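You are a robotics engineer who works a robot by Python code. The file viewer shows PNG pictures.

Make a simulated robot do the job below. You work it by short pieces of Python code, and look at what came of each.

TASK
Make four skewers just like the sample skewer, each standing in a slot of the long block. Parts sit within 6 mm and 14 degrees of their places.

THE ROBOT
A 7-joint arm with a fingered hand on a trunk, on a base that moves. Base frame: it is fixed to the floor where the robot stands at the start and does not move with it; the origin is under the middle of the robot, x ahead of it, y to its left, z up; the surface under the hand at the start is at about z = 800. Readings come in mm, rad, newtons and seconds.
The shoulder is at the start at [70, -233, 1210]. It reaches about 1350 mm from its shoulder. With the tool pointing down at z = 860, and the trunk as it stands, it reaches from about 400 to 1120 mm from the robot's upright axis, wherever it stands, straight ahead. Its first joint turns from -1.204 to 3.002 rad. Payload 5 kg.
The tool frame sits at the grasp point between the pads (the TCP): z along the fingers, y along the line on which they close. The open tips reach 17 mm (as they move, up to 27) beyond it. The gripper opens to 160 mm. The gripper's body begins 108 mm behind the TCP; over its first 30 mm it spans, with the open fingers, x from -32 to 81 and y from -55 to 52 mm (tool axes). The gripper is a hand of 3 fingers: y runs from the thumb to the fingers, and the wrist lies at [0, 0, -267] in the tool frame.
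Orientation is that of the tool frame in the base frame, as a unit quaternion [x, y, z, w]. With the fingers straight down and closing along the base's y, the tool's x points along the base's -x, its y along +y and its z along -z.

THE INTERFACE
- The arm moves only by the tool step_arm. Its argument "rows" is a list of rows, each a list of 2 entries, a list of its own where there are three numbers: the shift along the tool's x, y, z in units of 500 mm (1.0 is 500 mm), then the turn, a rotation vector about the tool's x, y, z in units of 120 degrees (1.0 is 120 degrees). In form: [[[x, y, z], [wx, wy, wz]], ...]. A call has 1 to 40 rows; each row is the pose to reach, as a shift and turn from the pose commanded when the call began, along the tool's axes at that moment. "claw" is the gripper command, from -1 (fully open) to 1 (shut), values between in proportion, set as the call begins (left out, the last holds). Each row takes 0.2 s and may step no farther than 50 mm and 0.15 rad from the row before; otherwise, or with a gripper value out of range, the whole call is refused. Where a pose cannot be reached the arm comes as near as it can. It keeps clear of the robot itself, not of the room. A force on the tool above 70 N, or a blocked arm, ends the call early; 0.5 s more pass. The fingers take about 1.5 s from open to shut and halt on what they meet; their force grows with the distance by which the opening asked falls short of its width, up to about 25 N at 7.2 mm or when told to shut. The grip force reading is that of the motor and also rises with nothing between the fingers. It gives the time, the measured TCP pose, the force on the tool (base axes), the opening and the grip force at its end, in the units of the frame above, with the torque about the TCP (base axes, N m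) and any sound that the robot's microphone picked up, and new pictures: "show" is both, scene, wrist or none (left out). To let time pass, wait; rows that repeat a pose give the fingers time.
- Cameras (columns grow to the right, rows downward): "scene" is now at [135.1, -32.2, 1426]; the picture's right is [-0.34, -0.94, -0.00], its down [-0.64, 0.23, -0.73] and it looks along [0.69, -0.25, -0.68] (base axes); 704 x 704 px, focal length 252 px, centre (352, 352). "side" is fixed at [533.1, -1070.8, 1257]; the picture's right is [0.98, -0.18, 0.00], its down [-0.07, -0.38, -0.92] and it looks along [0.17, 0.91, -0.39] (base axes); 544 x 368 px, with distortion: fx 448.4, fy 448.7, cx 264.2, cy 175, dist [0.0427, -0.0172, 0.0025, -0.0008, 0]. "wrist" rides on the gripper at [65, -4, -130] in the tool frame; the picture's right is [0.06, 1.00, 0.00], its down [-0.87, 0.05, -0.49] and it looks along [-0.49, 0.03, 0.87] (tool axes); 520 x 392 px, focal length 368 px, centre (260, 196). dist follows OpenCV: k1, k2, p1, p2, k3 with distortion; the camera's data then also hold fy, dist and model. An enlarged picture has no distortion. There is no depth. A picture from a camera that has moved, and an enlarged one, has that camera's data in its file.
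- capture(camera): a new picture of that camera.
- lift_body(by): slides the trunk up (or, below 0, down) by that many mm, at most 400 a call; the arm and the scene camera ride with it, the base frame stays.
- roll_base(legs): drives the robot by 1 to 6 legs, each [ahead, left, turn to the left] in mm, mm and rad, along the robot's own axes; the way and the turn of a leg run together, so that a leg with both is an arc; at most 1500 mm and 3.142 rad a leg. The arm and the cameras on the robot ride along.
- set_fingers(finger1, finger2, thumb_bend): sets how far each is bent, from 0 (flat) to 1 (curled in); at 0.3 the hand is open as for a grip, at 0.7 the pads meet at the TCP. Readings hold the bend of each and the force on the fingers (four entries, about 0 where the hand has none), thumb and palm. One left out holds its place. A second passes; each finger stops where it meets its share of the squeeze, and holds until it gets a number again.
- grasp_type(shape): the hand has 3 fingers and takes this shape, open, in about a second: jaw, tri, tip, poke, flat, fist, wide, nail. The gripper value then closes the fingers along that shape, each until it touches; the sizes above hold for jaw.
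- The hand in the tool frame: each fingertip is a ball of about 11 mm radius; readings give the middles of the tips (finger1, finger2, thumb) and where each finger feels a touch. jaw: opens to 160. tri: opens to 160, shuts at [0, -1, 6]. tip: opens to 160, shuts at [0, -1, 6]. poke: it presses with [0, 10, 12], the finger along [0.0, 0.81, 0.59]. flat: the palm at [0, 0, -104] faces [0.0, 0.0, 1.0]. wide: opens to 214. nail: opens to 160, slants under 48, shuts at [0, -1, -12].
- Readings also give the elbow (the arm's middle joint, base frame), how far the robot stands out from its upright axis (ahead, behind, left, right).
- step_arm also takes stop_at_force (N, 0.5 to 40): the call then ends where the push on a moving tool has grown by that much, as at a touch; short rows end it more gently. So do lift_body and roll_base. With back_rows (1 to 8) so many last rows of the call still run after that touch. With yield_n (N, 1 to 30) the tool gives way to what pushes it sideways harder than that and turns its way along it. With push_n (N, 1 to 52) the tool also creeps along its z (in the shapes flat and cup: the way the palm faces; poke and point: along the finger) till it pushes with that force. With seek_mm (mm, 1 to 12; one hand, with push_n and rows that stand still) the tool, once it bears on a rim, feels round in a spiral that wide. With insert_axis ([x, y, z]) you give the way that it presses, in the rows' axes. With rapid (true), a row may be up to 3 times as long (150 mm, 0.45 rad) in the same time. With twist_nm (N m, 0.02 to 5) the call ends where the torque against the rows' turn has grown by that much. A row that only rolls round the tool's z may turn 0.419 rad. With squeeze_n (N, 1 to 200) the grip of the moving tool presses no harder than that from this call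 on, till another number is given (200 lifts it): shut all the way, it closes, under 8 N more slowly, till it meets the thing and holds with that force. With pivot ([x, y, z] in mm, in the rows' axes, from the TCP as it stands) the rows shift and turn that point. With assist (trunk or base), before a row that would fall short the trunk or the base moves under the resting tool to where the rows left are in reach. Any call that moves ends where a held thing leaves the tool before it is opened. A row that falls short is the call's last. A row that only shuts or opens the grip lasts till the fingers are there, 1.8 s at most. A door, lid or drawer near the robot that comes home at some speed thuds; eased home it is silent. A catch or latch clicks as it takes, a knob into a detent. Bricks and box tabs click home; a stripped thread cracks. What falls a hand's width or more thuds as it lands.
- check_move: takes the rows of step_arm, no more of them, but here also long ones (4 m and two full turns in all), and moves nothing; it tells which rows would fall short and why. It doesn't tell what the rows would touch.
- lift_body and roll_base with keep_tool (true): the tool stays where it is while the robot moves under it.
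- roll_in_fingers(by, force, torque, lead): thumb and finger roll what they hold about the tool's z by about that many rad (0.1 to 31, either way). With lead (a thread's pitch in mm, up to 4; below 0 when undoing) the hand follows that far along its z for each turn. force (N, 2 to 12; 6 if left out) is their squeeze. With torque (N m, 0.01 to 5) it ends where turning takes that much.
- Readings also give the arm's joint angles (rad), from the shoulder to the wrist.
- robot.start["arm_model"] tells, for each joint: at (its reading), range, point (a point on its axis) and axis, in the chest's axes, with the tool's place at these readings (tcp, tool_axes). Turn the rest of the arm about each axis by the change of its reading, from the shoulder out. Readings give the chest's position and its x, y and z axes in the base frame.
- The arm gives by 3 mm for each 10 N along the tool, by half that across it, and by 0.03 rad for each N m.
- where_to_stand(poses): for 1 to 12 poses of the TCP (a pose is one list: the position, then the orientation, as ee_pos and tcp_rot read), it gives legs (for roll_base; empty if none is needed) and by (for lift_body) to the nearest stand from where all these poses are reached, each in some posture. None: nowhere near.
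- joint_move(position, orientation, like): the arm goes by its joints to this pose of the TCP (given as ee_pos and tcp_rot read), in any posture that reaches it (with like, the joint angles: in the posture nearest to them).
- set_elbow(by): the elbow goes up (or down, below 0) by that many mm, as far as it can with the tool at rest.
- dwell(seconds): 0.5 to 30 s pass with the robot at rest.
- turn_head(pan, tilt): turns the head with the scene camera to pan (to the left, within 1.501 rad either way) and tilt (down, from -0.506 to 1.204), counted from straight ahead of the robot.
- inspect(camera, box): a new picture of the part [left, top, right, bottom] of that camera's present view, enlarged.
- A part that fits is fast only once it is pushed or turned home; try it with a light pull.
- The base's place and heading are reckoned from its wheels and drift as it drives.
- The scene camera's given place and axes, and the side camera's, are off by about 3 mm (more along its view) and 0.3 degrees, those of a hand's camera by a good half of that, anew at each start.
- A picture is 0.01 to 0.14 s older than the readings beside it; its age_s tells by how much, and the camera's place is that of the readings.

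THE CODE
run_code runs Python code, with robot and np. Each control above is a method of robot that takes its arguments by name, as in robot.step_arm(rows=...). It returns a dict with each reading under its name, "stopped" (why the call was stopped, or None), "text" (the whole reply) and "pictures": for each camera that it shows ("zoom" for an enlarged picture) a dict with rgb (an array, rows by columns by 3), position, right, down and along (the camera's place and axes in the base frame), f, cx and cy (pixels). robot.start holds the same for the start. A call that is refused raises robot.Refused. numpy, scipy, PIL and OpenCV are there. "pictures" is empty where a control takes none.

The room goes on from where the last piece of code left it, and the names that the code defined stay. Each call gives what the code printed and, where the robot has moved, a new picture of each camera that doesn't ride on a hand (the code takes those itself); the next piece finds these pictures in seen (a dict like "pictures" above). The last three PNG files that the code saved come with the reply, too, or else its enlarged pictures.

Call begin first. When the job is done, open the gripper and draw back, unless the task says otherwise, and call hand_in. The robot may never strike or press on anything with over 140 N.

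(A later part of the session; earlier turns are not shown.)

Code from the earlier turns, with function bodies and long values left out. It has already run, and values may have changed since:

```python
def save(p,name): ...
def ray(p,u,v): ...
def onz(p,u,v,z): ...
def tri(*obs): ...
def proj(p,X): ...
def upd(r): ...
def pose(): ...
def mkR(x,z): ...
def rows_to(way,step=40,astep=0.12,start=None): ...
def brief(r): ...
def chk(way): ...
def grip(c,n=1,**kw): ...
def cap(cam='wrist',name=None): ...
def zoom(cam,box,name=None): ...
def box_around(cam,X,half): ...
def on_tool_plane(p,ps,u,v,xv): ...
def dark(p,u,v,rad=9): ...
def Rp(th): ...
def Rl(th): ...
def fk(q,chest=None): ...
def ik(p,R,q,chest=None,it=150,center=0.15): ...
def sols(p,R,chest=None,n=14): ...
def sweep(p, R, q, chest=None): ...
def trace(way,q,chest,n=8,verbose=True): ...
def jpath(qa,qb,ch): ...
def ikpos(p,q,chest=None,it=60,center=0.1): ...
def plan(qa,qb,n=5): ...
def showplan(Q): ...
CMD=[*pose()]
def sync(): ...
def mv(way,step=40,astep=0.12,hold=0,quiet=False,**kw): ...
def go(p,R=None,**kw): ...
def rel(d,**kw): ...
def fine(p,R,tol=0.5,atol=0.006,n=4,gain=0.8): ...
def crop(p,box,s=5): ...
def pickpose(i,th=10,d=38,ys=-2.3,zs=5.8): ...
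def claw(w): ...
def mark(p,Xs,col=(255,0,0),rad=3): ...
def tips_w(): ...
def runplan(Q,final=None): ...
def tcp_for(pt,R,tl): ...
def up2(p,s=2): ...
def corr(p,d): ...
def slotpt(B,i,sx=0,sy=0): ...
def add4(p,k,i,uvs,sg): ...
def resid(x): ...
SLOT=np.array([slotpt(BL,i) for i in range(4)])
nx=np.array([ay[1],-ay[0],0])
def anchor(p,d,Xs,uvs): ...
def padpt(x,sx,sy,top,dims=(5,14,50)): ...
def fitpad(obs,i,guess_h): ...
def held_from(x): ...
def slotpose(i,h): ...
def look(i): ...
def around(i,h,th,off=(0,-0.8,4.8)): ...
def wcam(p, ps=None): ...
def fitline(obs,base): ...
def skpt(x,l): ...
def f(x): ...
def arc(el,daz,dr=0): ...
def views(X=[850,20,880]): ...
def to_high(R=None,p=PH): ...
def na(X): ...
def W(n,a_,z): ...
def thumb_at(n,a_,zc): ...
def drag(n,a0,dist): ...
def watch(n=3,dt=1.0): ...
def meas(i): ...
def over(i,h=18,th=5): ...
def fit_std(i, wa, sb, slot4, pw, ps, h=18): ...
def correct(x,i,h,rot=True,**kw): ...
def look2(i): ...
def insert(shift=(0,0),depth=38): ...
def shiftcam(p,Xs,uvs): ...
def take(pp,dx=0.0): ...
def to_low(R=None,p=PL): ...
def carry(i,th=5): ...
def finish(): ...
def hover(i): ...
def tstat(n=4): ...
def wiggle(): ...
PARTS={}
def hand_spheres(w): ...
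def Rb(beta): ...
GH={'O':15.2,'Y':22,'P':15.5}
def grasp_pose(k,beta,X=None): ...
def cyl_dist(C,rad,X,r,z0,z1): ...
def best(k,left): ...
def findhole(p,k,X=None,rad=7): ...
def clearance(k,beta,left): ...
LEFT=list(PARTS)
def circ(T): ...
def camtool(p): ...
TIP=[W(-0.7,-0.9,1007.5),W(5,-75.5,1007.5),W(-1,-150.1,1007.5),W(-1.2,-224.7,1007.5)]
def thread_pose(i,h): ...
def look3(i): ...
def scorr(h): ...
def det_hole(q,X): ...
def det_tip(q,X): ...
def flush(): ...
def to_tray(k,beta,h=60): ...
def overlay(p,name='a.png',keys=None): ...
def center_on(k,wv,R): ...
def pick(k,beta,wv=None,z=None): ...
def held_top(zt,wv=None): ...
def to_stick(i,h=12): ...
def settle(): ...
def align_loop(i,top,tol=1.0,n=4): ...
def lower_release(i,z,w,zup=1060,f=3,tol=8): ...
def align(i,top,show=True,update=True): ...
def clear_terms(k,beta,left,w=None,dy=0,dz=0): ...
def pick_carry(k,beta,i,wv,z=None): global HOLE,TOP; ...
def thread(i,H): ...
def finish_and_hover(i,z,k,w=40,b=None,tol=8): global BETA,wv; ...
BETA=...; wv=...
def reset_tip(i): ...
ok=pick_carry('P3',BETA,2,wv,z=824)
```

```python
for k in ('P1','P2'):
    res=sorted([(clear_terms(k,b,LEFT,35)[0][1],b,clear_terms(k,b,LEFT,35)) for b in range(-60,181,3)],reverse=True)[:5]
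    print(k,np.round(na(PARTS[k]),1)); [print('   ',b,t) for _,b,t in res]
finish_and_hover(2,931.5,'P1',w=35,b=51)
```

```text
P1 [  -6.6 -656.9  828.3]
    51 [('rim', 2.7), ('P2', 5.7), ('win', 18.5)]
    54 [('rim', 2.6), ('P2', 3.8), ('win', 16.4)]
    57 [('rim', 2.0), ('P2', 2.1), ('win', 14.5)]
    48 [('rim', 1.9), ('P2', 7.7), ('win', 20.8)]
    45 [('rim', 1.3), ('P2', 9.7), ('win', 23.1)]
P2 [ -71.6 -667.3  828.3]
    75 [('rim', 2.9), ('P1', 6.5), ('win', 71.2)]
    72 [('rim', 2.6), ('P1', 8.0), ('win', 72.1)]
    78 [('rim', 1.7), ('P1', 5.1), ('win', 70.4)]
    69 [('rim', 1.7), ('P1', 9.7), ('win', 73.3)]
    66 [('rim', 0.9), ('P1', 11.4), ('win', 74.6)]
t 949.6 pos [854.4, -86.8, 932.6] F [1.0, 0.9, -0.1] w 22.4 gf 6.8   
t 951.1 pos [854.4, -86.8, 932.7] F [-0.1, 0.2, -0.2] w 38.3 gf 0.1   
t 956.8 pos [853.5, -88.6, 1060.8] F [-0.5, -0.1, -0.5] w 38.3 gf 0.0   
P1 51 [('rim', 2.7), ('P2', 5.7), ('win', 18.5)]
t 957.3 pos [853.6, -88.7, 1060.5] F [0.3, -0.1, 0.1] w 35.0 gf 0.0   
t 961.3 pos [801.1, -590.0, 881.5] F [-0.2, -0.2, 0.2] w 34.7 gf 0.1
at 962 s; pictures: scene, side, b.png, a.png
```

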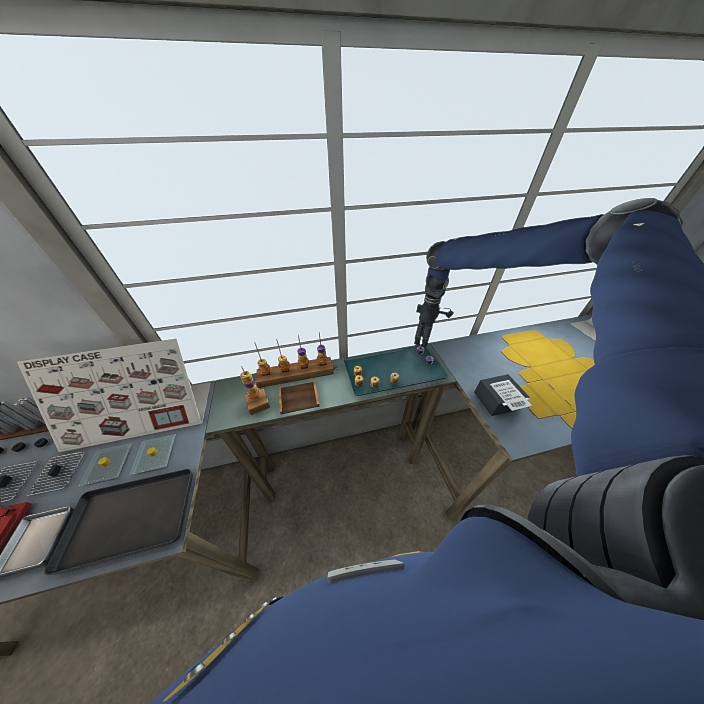

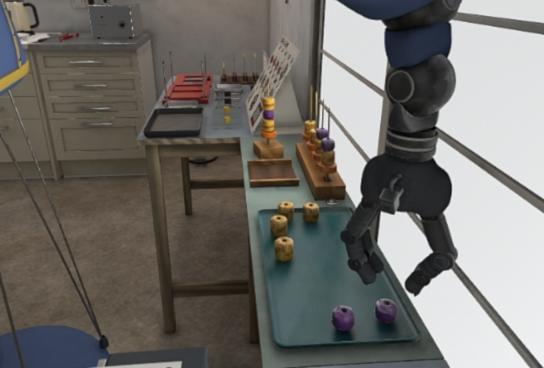

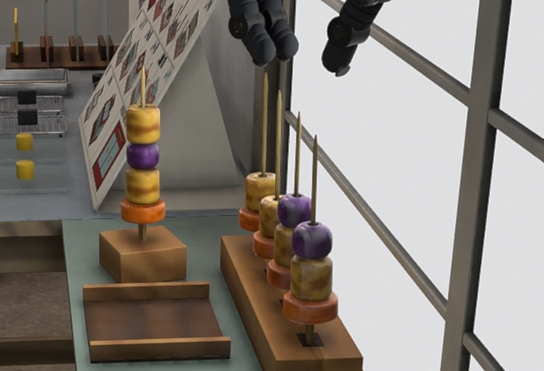

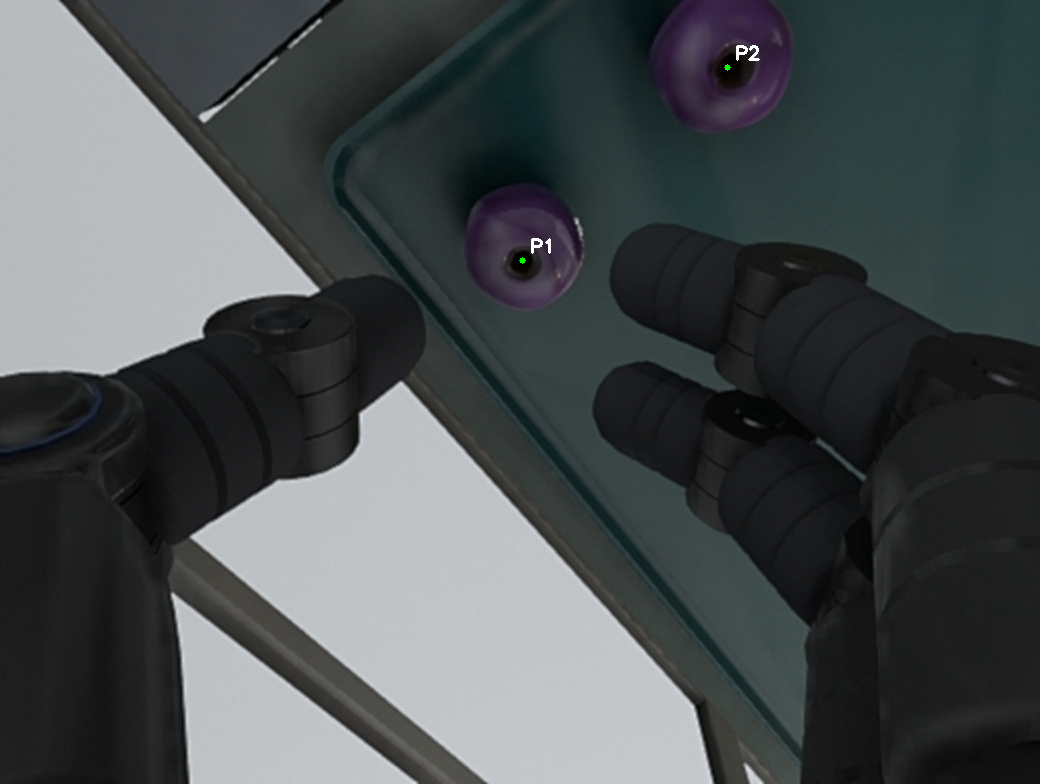

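```python
reset_tip(1)
ok=pick_carry('P1',BETA,1,wv,z=824); print(ok)
if ok: thread(1,27)
```

```text
shift [-0.38 -0.11 -0.  ]
t 964.5 pos [800.5, -591.2, 825.0] F [0.4, 0.6, 1.1] w 34.3 gf 0.1   
t 965.9 pos [800.7, -591.0, 824.7] F [-0.4, -0.4, 0.1] w 21.3 gf 7.7   
[[11.6, 14.9, 5.6], [-8.6, 16.2, 6.0], [-1.8, -12.5, 5.6]] 21.3 [3.4, 3.3, 0.0, 0.1, 6.8, 0.1]
t 967.4 pos [801.1, -589.1, 868.5] F [0.6, 0.6, -0.3] w 20.5 gf 10.3   
 held [-1.44  4.   -5.4 ] [0.11 3.76] 15.6 w 20.5 zg 824.0
t 972.7 pos [860.9, -12.6, 1041.3] F [0.6, 0.2, 0.1] w 20.4 gf 10.0   
  score 1.03  score 0.84  hole-tip [3.32 0.2 ] tip shift [-4.98  0.89] True
  score 1.05  score 0.83  hole-tip [0.98 0.25] tip shift [-0.47 -0.59] True
  score 0.98  score 0.81  hole-tip [0.12 0.27] tip shift [-0.02 -0.06] True
True
t 978.4 pos [858.3, -13.0, 991.9] F [0.2, 0.5, -1.2] w 20.4 gf 10.3
at 978 s; pictures: scene, side, c.png, a.png, b.png
```

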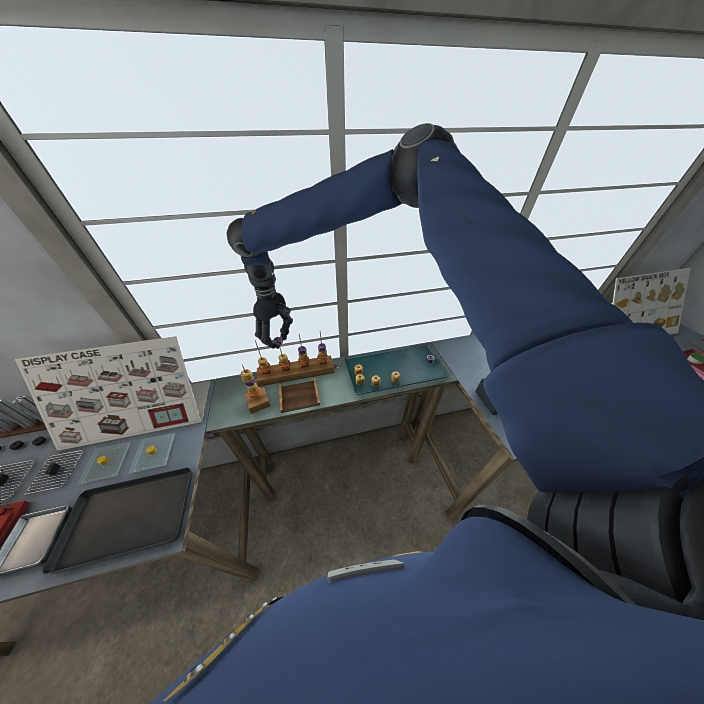

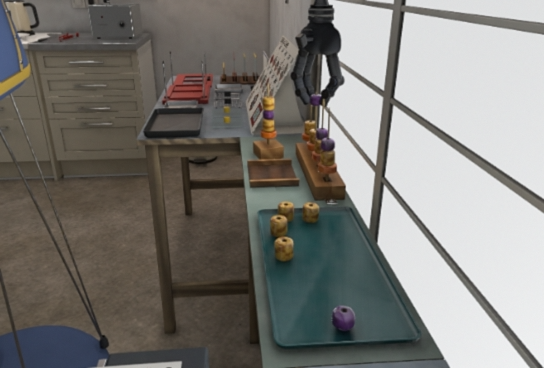

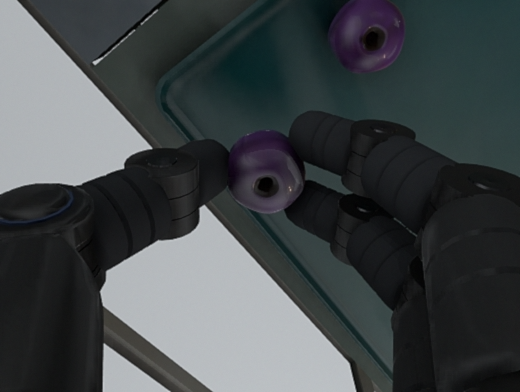

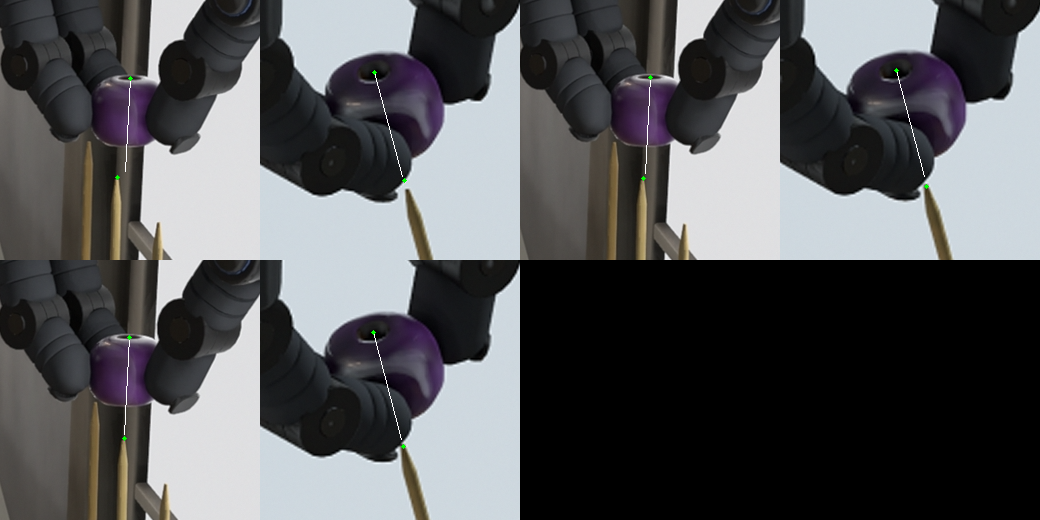

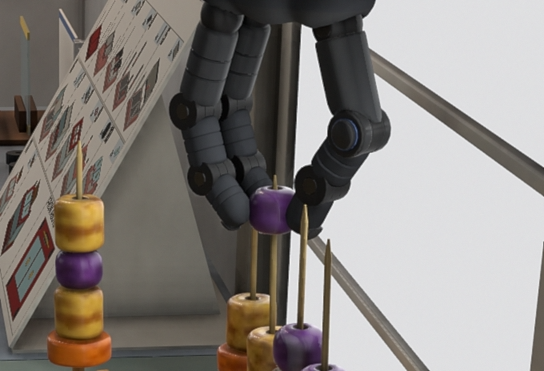

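```python
finish_and_hover(1,931.5,'P2',w=35,b=74)
```

```text
t 981.3 pos [861.8, -13.8, 932.0] F [0.1, -0.2, -0.4] w 20.4 gf 10.3   
t 982.9 pos [862.0, -13.0, 933.0] F [-0.2, 0.1, -0.4] w 40.2 gf 0.1   
t 988.6 pos [863.1, -14.2, 1061.2] F [0.2, 0.4, 0.4] w 40.2 gf 0.1   
P2 74 [('rim', 3.3), ('win', 71.5), ('Y5', 123.8)]
t 989.4 pos [862.7, -14.6, 1061.3] F [-0.8, -0.3, 0.0] w 35.5 gf 0.0   
t 993.6 pos [736.3, -592.8, 881.9] F [0.8, -0.6, -0.2] w 36.0 gf 0.1
at 994 s; pictures: scene, side, b.png, a.png
```

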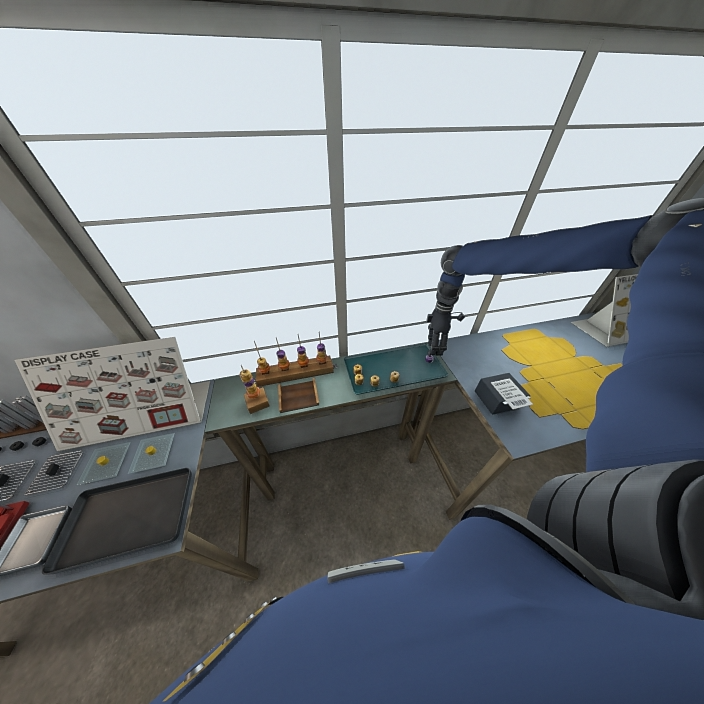

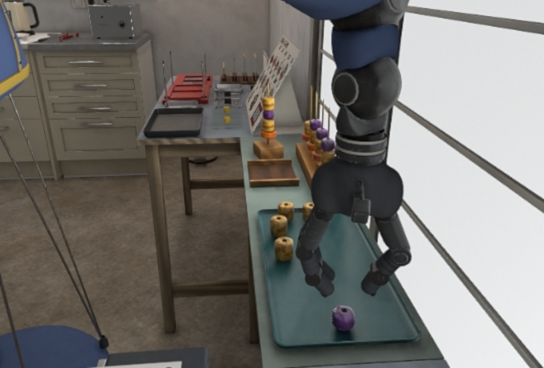

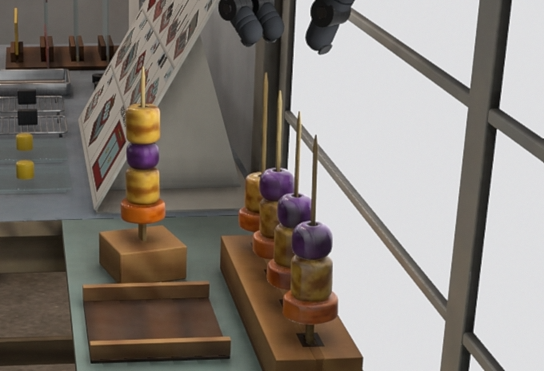

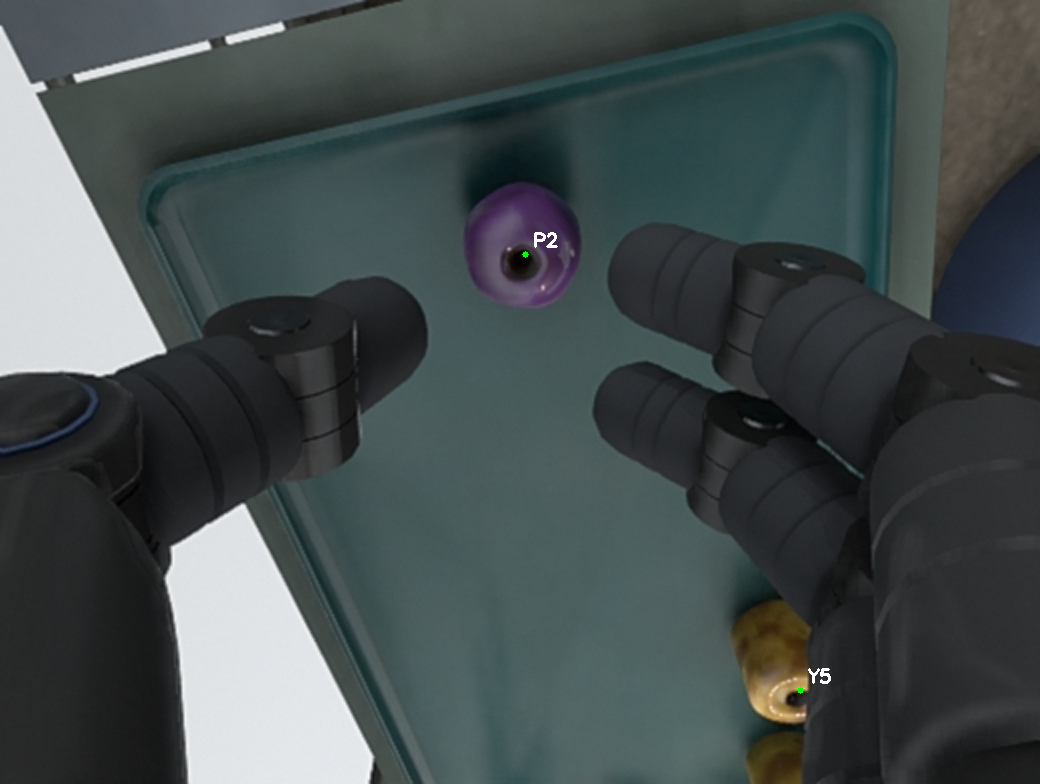

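```python
reset_tip(0)
ok=pick_carry('P2',BETA,0,wv,z=824); print(ok)
if ok: thread(0,27)
```

```text
shift [ 0.78  0.55 -0.  ]
t 996.9 pos [738.1, -592.3, 823.6] F [-0.7, 0.0, -0.1] w 36.0 gf 0.0   
t 998.2 pos [738.0, -592.3, 823.6] F [0.5, -0.1, -0.3] w 22.3 gf 6.8   
[[8.9, 14.8, 5.9], [-11.6, 14.2, 6.7], [1.6, -13.3, 4.8]] 22.3 [2.8, 2.9, 0.0, 0.0, 6.1, 0.0]
t 999.8 pos [737.4, -592.9, 869.1] F [-0.1, -0.2, 0.4] w 21.9 gf 6.9   
 held [-0.64  2.56 -5.4 ] [-1.51  2.85] 15.1 w 21.9 zg 824.0
t 1006.1 pos [867.8, 62.8, 1042.3] F [-0.2, 0.5, 0.4] w 21.5 gf 10.7   
  score 0.84  score 0.62  hole-tip [-0.63  1.87] tip shift [-3.73 -0.69] True
  score 0.87  score 0.60  hole-tip [0.31 0.21] tip shift [-0.17 -0.64] True
True
t 1010.7 pos [868.8, 60.6, 990.3] F [0.0, 0.2, -1.0] w 21.5 gf 9.9
at 1011 s; pictures: scene, side, c.png, a.png, b.png
```

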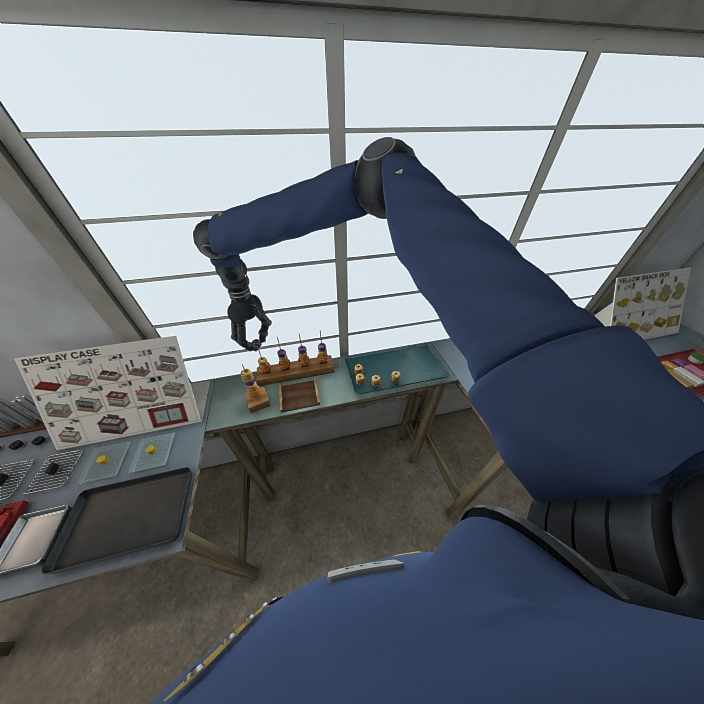

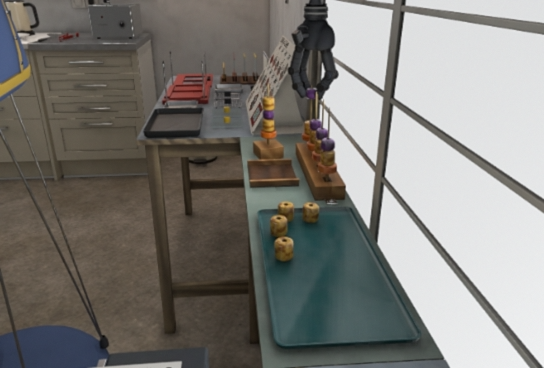

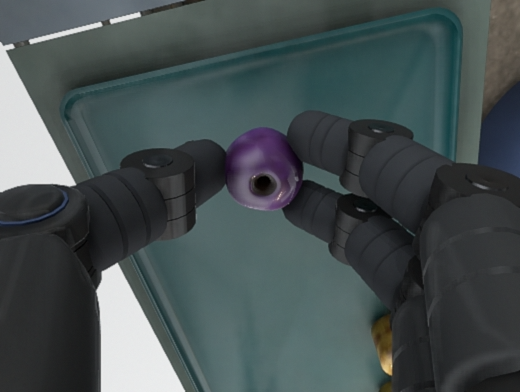

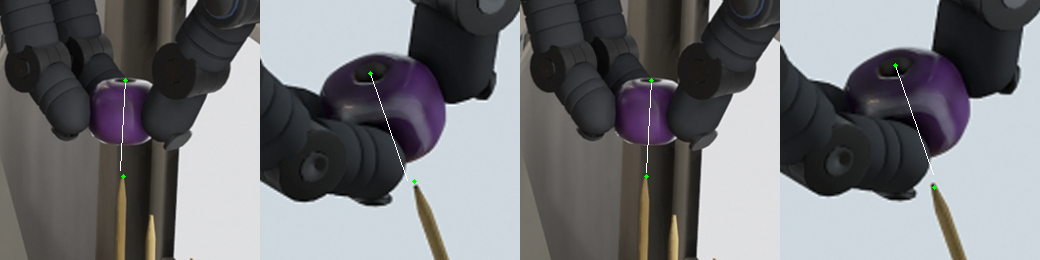

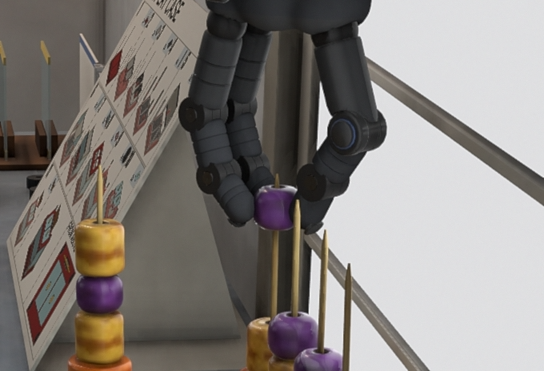

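```python
GH['Y']=25
for k in LEFT:
    res=sorted([(clear_terms(k,b,LEFT,37)[0][1]-0.005*abs(b-40),b,clear_terms(k,b,LEFT,37)) for b in range(-55,181,5)],reverse=True)[:3]
    print(k,np.round(na(PARTS[k]),1)); [print('   ',b,t) for _,b,t in res]
finish_and_hover(0,931.5,'Y5',w=37,b=0)
```

```text
Y5 [-134.8 -487.6  835.3]
    180 [('Y6', 13.6), ('rim', 14.0), ('Y8', 61.6)]
    0 [('Y6', 12.6), ('rim', 14.0), ('Y8', 63.8)]
    175 [('rim', 12.4), ('Y6', 13.9), ('Y8', 60.7)]
Y6 [-134.7 -406.   835.3]
    35 [('rim', 4.8), ('Y8', 6.4), ('Y5', 25.5)]
    90 [('rim', 4.8), ('Y8', 30.0), ('Y7', 30.6)]
    40 [('rim', 4.5), ('Y8', 9.5), ('Y5', 28.6)]
Y7 [ -62.3 -356.2  835.3]
    155 [('rim', 6.2), ('Y8', 8.3), ('Y6', 15.3)]
    160 [('rim', 6.2), ('Y8', 10.9), ('Y6', 17.2)]
    165 [('rim', 6.2), ('Y8', 13.6), ('Y6', 19.6)]
Y8 [-113.3 -349.2  835.3]
    40 [('rim', 4.4), ('Y7', 5.8), ('Y6', 24.6)]
    35 [('rim', 4.4), ('Y7', 8.9), ('Y6', 21.4)]
    30 [('rim', 4.4), ('Y7', 12.1), ('Y6', 18.2)]
t 1013.7 pos [870.6, 63.4, 932.9] F [0.2, -0.8, -0.4] w 22.1 gf 7.0   
t 1015.3 pos [870.4, 63.1, 933.1] F [0.1, 1.1, 0.7] w 39.1 gf 0.0   
t 1021.1 pos [872.9, 61.5, 1060.5] F [-1.1, 0.1, 0.2] w 39.1 gf 0.0   
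Y5 0 [('Y6', 12.6), ('rim', 14.0), ('Y8', 63.8)]
t 1021.9 pos [872.8, 61.5, 1060.5] F [0.4, -0.5, -0.7] w 36.5 gf 0.1   
t 1025.9 pos [687.5, -407.9, 893.3] F [-0.6, 0.4, 0.4] w 36.5 gf 0.0
at 1026 s; pictures: scene, side, b.png, a.png
```

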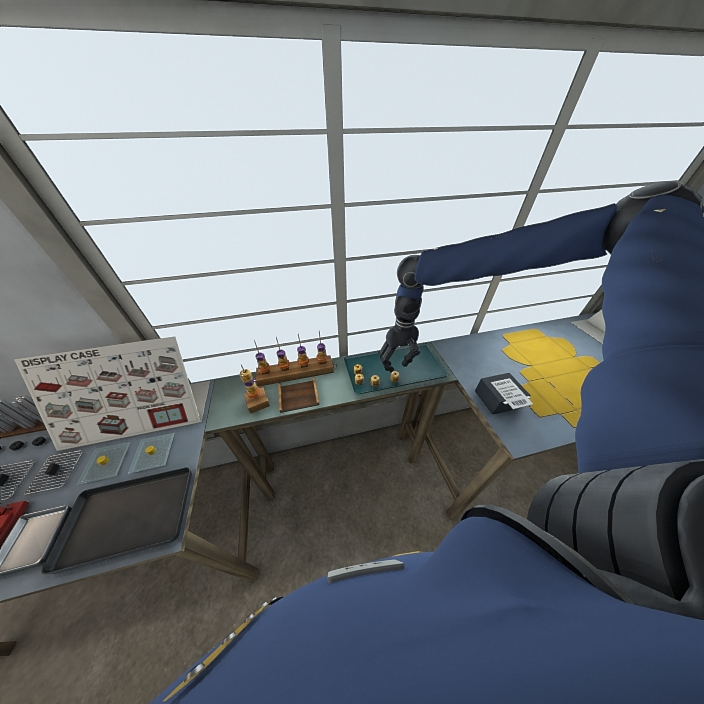

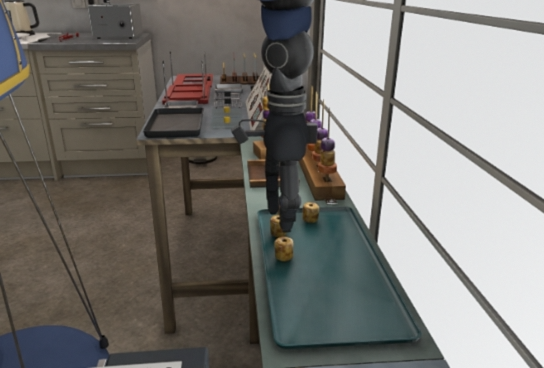

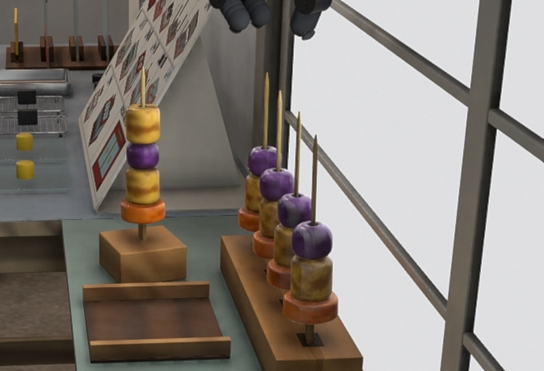

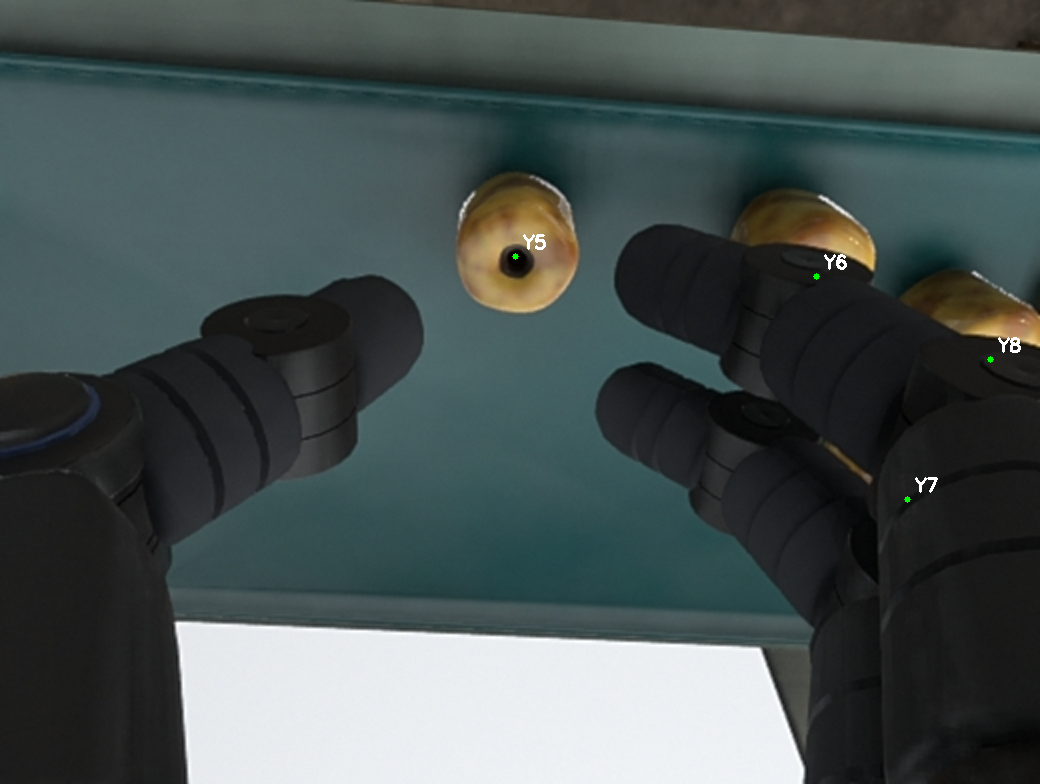

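```python
reset_tip(3); TIP[3]=TIP[3]-1.5*nx
ok=pick_carry('Y5',BETA,3,wv,z=832); print(ok)
if ok: thread(3,34)
```

```text
shift [ 1.7  -0.79 -0.  ]
t 1029.0 pos [689.6, -411.9, 833.5] F [0.3, -0.3, 0.3] w 36.5 gf 0.1   
t 1030.3 pos [689.6, -411.7, 833.5] F [0.7, -0.5, 1.0] w 23.4 gf 9.8   
[[8.5, 17.6, 6.3], [-11.1, 15.4, 5.9], [0.8, -11.8, 5.0]] 23.4 [3.3, 4.6, 0.0, 0.0, 8.2, 0.1]
t 1031.7 pos [688.4, -410.7, 877.2] F [0.1, -0.3, 0.0] w 23.2 gf 10.0   
 held [-0.81  4.82 -4.4 ] [-1.18  4.19] 15.7 w 23.2 zg 832.0
t 1035.9 pos [848.5, -163.1, 1051.1] F [0.0, 0.2, -0.6] w 23.2 gf 9.7   
  score 0.92  score 1.21  hole-tip [2.81 0.25] tip shift [-3.96  0.9 ] True
  score 0.96  score 1.23  hole-tip [0.03 0.37] tip shift [-0.14 -0.19] True
True
t 1040.8 pos [844.1, -163.3, 992.6] F [0.0, 0.2, -0.3] w 23.2 gf 9.8
at 1041 s; pictures: scene, side, c.png, a.png, b.png
```

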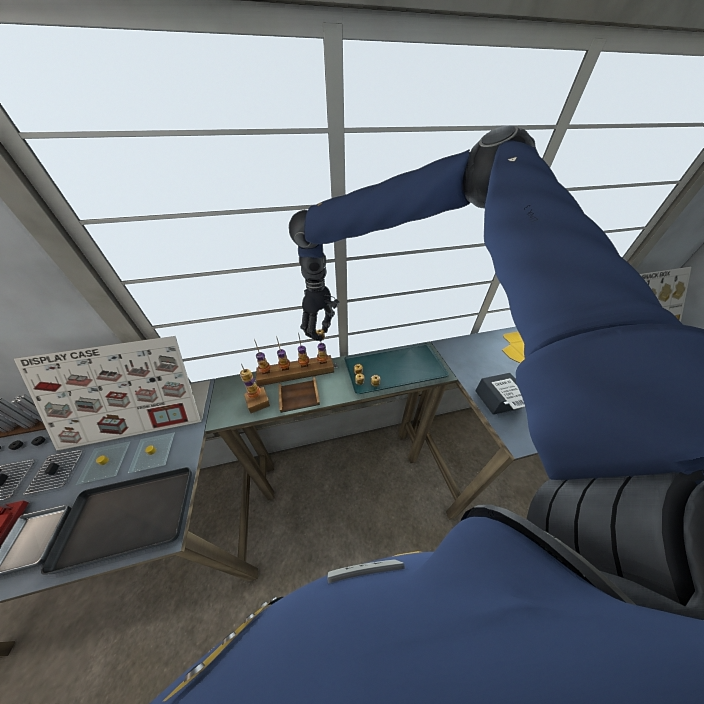

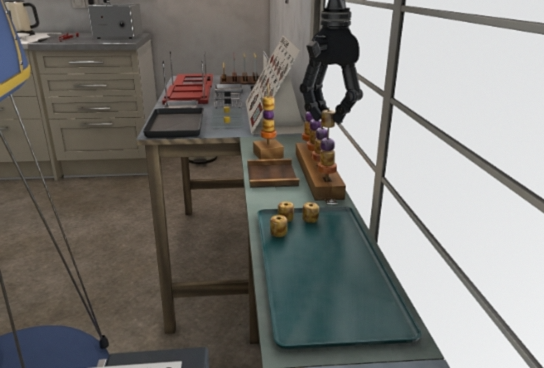

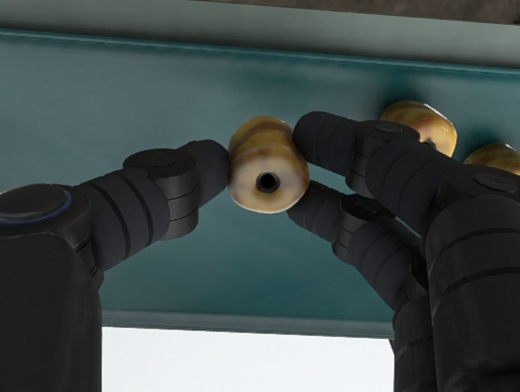

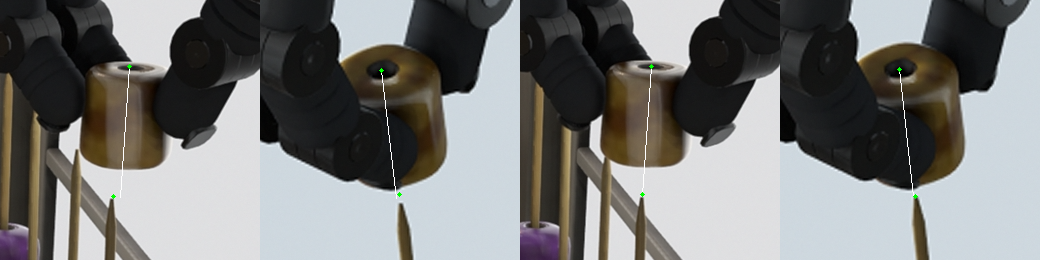

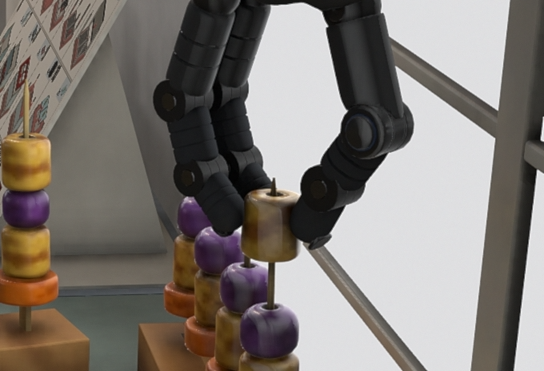

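```python
print([(b,clear_terms('Y6',b,LEFT,37)) for b in (50,60,70,80,90)])
finish_and_hover(3,967,'Y6',w=37,b=70)
```

```text
[(50, [('rim', 4.4), ('Y8', 15.0), ('Y7', 56.9)]), (60, [('rim', 4.4), ('Y8', 20.2), ('Y7', 50.3)]), (70, [('rim', 4.4), ('Y8', 25.5), ('Y7', 43.5)]), (80, [('rim', 4.4), ('Y8', 30.8), ('Y7', 36.8)]), (90, [('rim', 4.8), ('Y8', 30.0), ('Y7', 30.6)])]
t 1042.3 pos [849.0, -165.2, 967.8] F [-0.2, 0.2, -0.2] w 23.2 gf 10.1   
t 1043.8 pos [849.5, -165.0, 968.2] F [-0.8, -0.2, 0.8] w 39.5 gf 0.0   
t 1047.9 pos [847.1, -163.3, 1059.1] F [-0.7, -0.4, -0.3] w 39.5 gf 0.0   
Y6 70 [('rim', 4.4), ('Y8', 25.5), ('Y7', 43.5)]
t 1048.6 pos [847.1, -163.2, 1058.9] F [-0.5, -0.5, 0.0] w 36.7 gf 0.2   
t 1051.3 pos [696.5, -328.9, 890.5] F [1.1, 0.9, -0.1] w 37.3 gf 0.1
at 1052 s; pictures: scene, side, b.png, a.png
```

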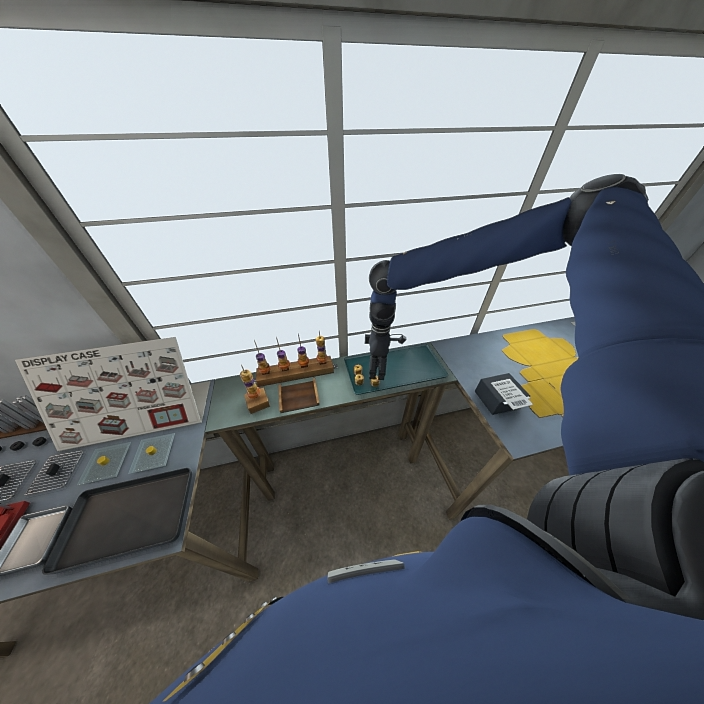

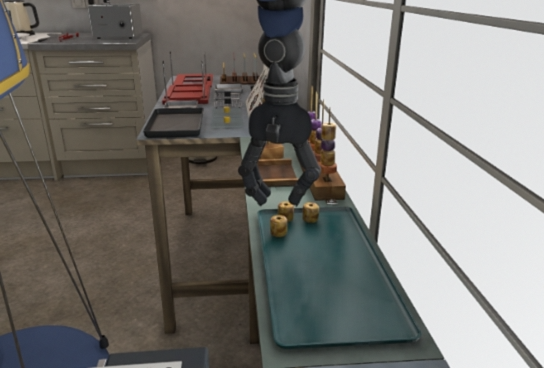

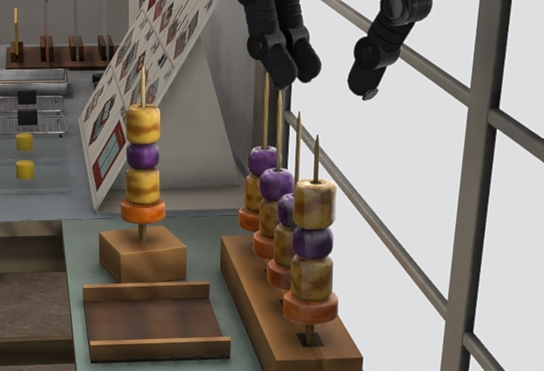

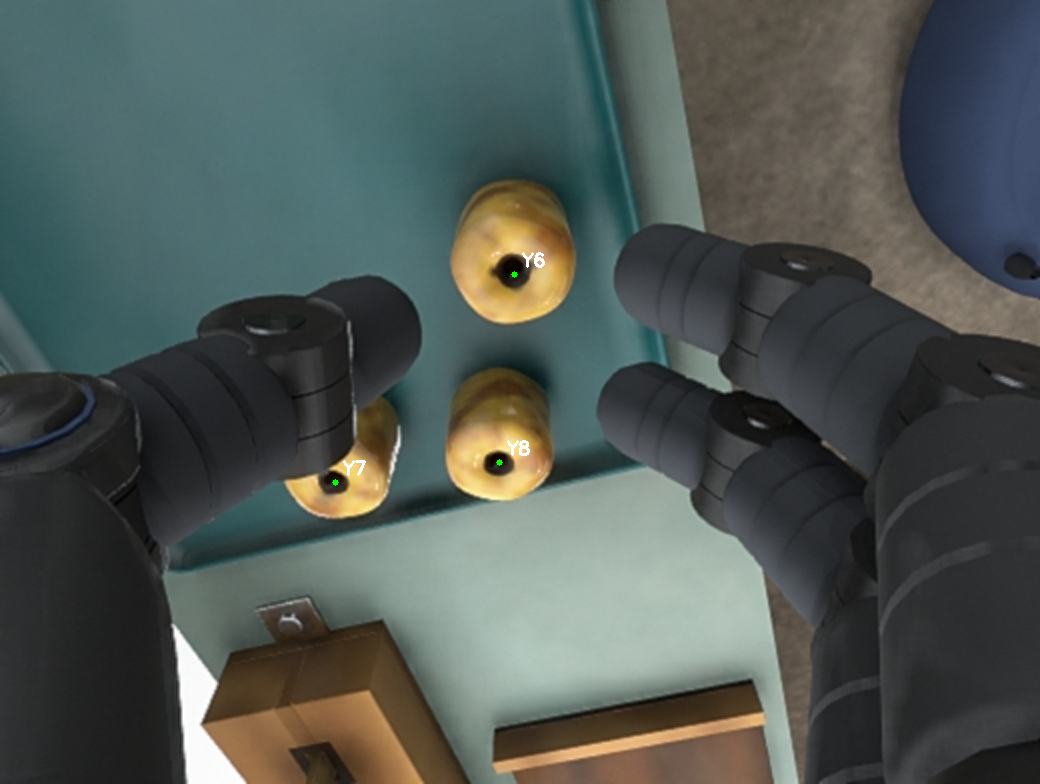

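```python
reset_tip(2); TIP[2]=TIP[2]-1.5*nx
ok=pick_carry('Y6',BETA,2,wv,z=834); print(ok)
if ok: thread(2,34)
```

```text
shift [ 3.5   1.51 -0.  ]
t 1054.3 pos [701.2, -325.2, 835.0] F [-0.4, -1.0, -0.1] w 37.3 gf 0.2   
t 1055.6 pos [701.2, -325.1, 835.4] F [-0.6, -0.8, 0.5] w 24.0 gf 7.0   
[[8.6, 15.6, 6.0], [-9.6, 11.9, 6.1], [1.4, -13.6, 4.9]] 24.0 [0.9, 1.3, 0.0, 0.0, 2.3, 0.1]
t 1057.1 pos [702.0, -326.1, 879.1] F [-0.9, -0.2, -0.7] w 22.5 gf 10.2   
 held [ 1.84  2.35 -2.4 ] [2.06 1.5 ] 16.0 w 22.3 zg 834.0
t 1061.4 pos [856.0, -84.7, 1052.3] F [0.1, 0.4, -0.5] w 22.3 gf 9.9   
  score 1.00  score 1.37  hole-tip [0.4 0.7] tip shift [-1.74 -0.06] True
True
t 1065.3 pos [856.3, -83.6, 994.5] F [0.3, 0.4, 0.4] w 22.3 gf 10.0
at 1065 s; pictures: scene, side, c.png, a.png, b.png
```

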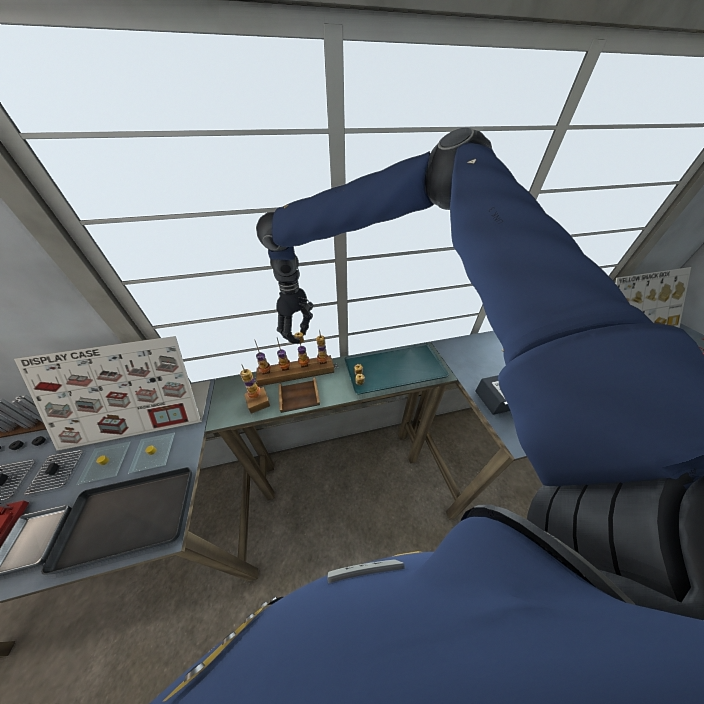

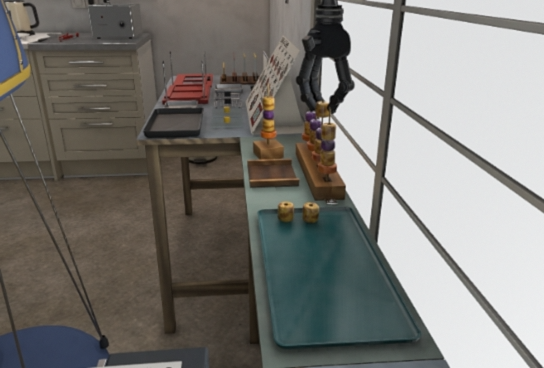

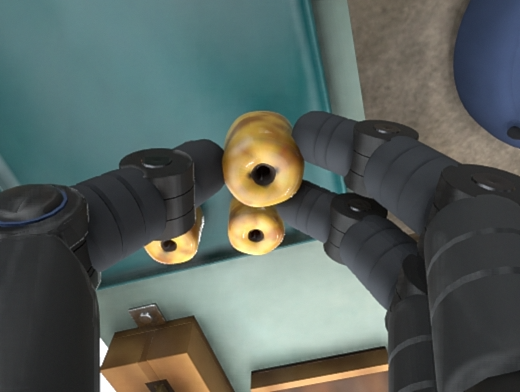

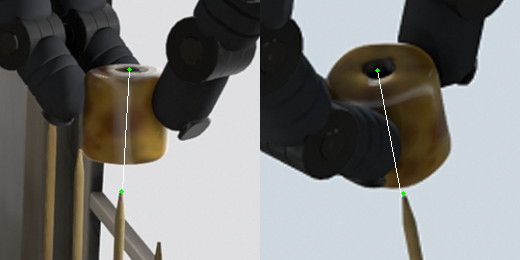

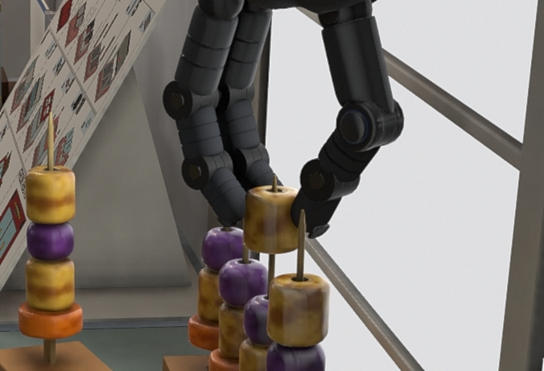

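```python
print([(b,clear_terms('Y7',b,LEFT,37)) for b in (-30,-20,-10,0,10,20)])
finish_and_hover(2,969,'Y7',w=37,b=-8)
```

```text
[(-30, [('rim', 4.4), ('Y8', 21.8), ('slot', 48.0)]), (-20, [('rim', 4.4), ('Y8', 23.6), ('slot', 47.7)]), (-10, [('rim', 4.5), ('Y8', 18.4), ('slot', 46.4)]), (0, [('rim', 5.2), ('Y8', 13.1), ('slot', 48.1)]), (10, [('rim', 4.5), ('Y8', 7.8), ('slot', 52.6)]), (20, [('Y8', 2.8), ('rim', 4.4), ('slot', 59.3)])]
t 1066.8 pos [857.0, -83.6, 971.5] F [-0.2, -0.3, 0.1] w 22.0 gf 9.7   
t 1068.4 pos [855.7, -84.3, 969.2] F [0.0, 1.0, -0.1] w 39.4 gf 0.0   
t 1072.4 pos [857.5, -83.7, 1061.0] F [-1.1, 0.2, 0.3] w 39.3 gf 0.0   
Y7 -8 [('rim', 4.6), ('Y8', 17.4), ('slot', 46.5)]
t 1073.0 pos [857.3, -83.9, 1060.6] F [0.0, -0.8, -0.4] w 36.9 gf 0.0   
t 1076.6 pos [772.9, -284.9, 892.7] F [-0.1, 0.6, 0.2] w 37.1 gf 0.0
at 1077 s; pictures: scene, side, b.png, a.png
```

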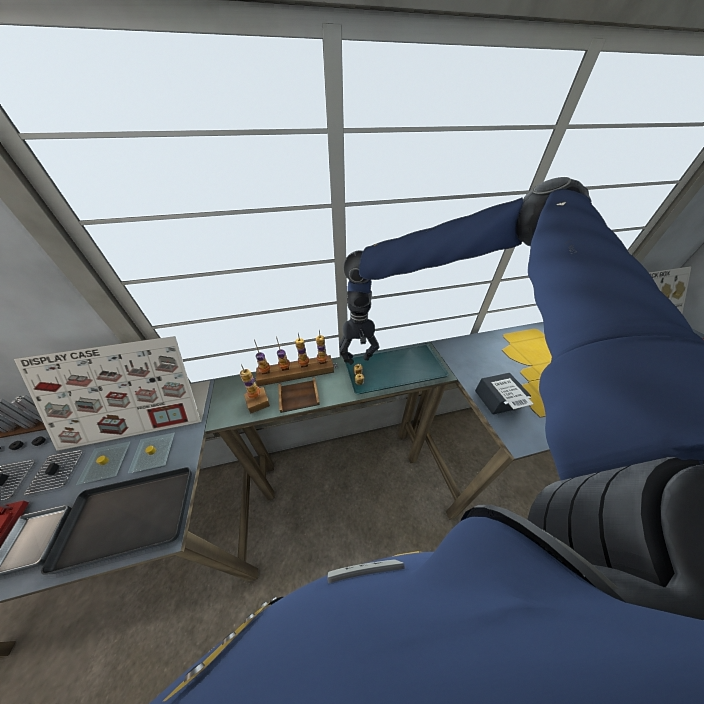

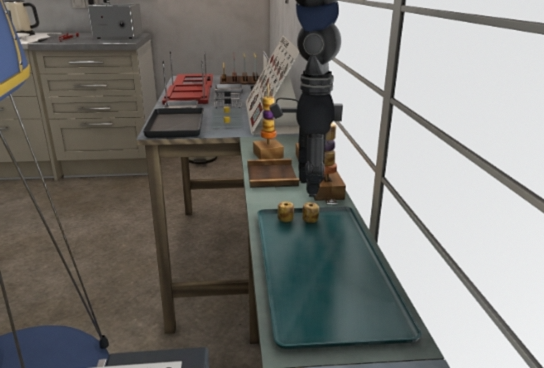

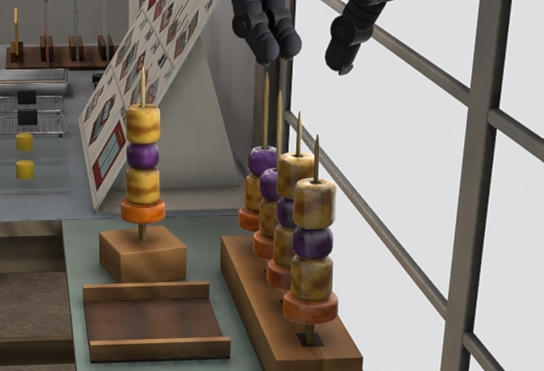

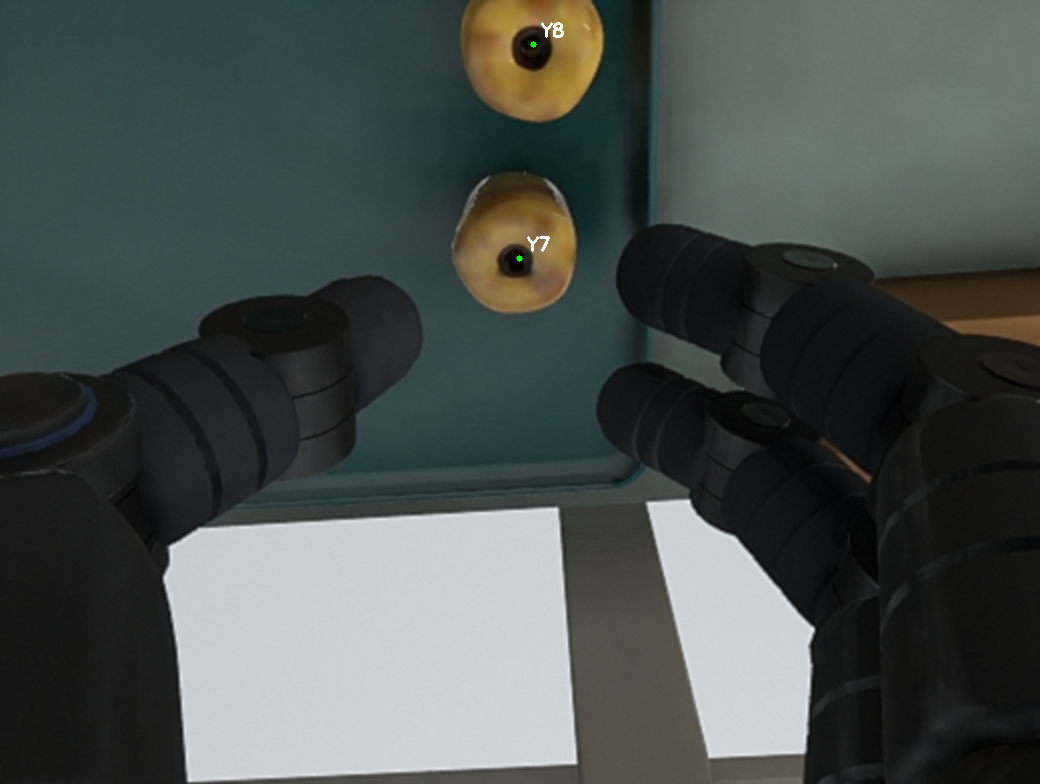

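```python
reset_tip(1); TIP[1]=TIP[1]-2*nx
ok=pick_carry('Y7',BETA,1,wv,z=833.5); print(ok)
if ok: thread(1,34)
```

```text
shift [ 0.08 -2.62 -0.  ]
t 1079.7 pos [771.8, -288.3, 832.7] F [-0.3, 0.1, 0.0] w 37.1 gf 0.1   
t 1081.1 pos [771.8, -288.2, 833.0] F [0.2, -0.8, 0.3] w 23.7 gf 9.6   
[[10.2, 14.3, 6.2], [-9.9, 15.2, 6.4], [0.6, -13.2, 5.2]] 23.7 [4.2, 4.1, 0.0, 0.1, 8.8, 0.1]
t 1082.5 pos [769.8, -286.8, 879.0] F [-0.2, -0.7, -1.1] w 23.5 gf 10.3   
 held [-1.19  3.69 -2.9 ] [0.29 3.09] 15.8 w 23.5 zg 833.5
t 1087.6 pos [860.1, -10.9, 1050.1] F [-0.7, 0.3, -0.7] w 22.6 gf 9.7   
  score 1.03  score 1.20  hole-tip [-0.09 -0.23] tip shift [-2.77  0.4 ] True
True
t 1091.6 pos [860.0, -11.1, 993.9] F [-0.6, -0.8, 0.1] w 22.0 gf 9.8
at 1092 s; pictures: scene, side, c.png, a.png, b.png
```

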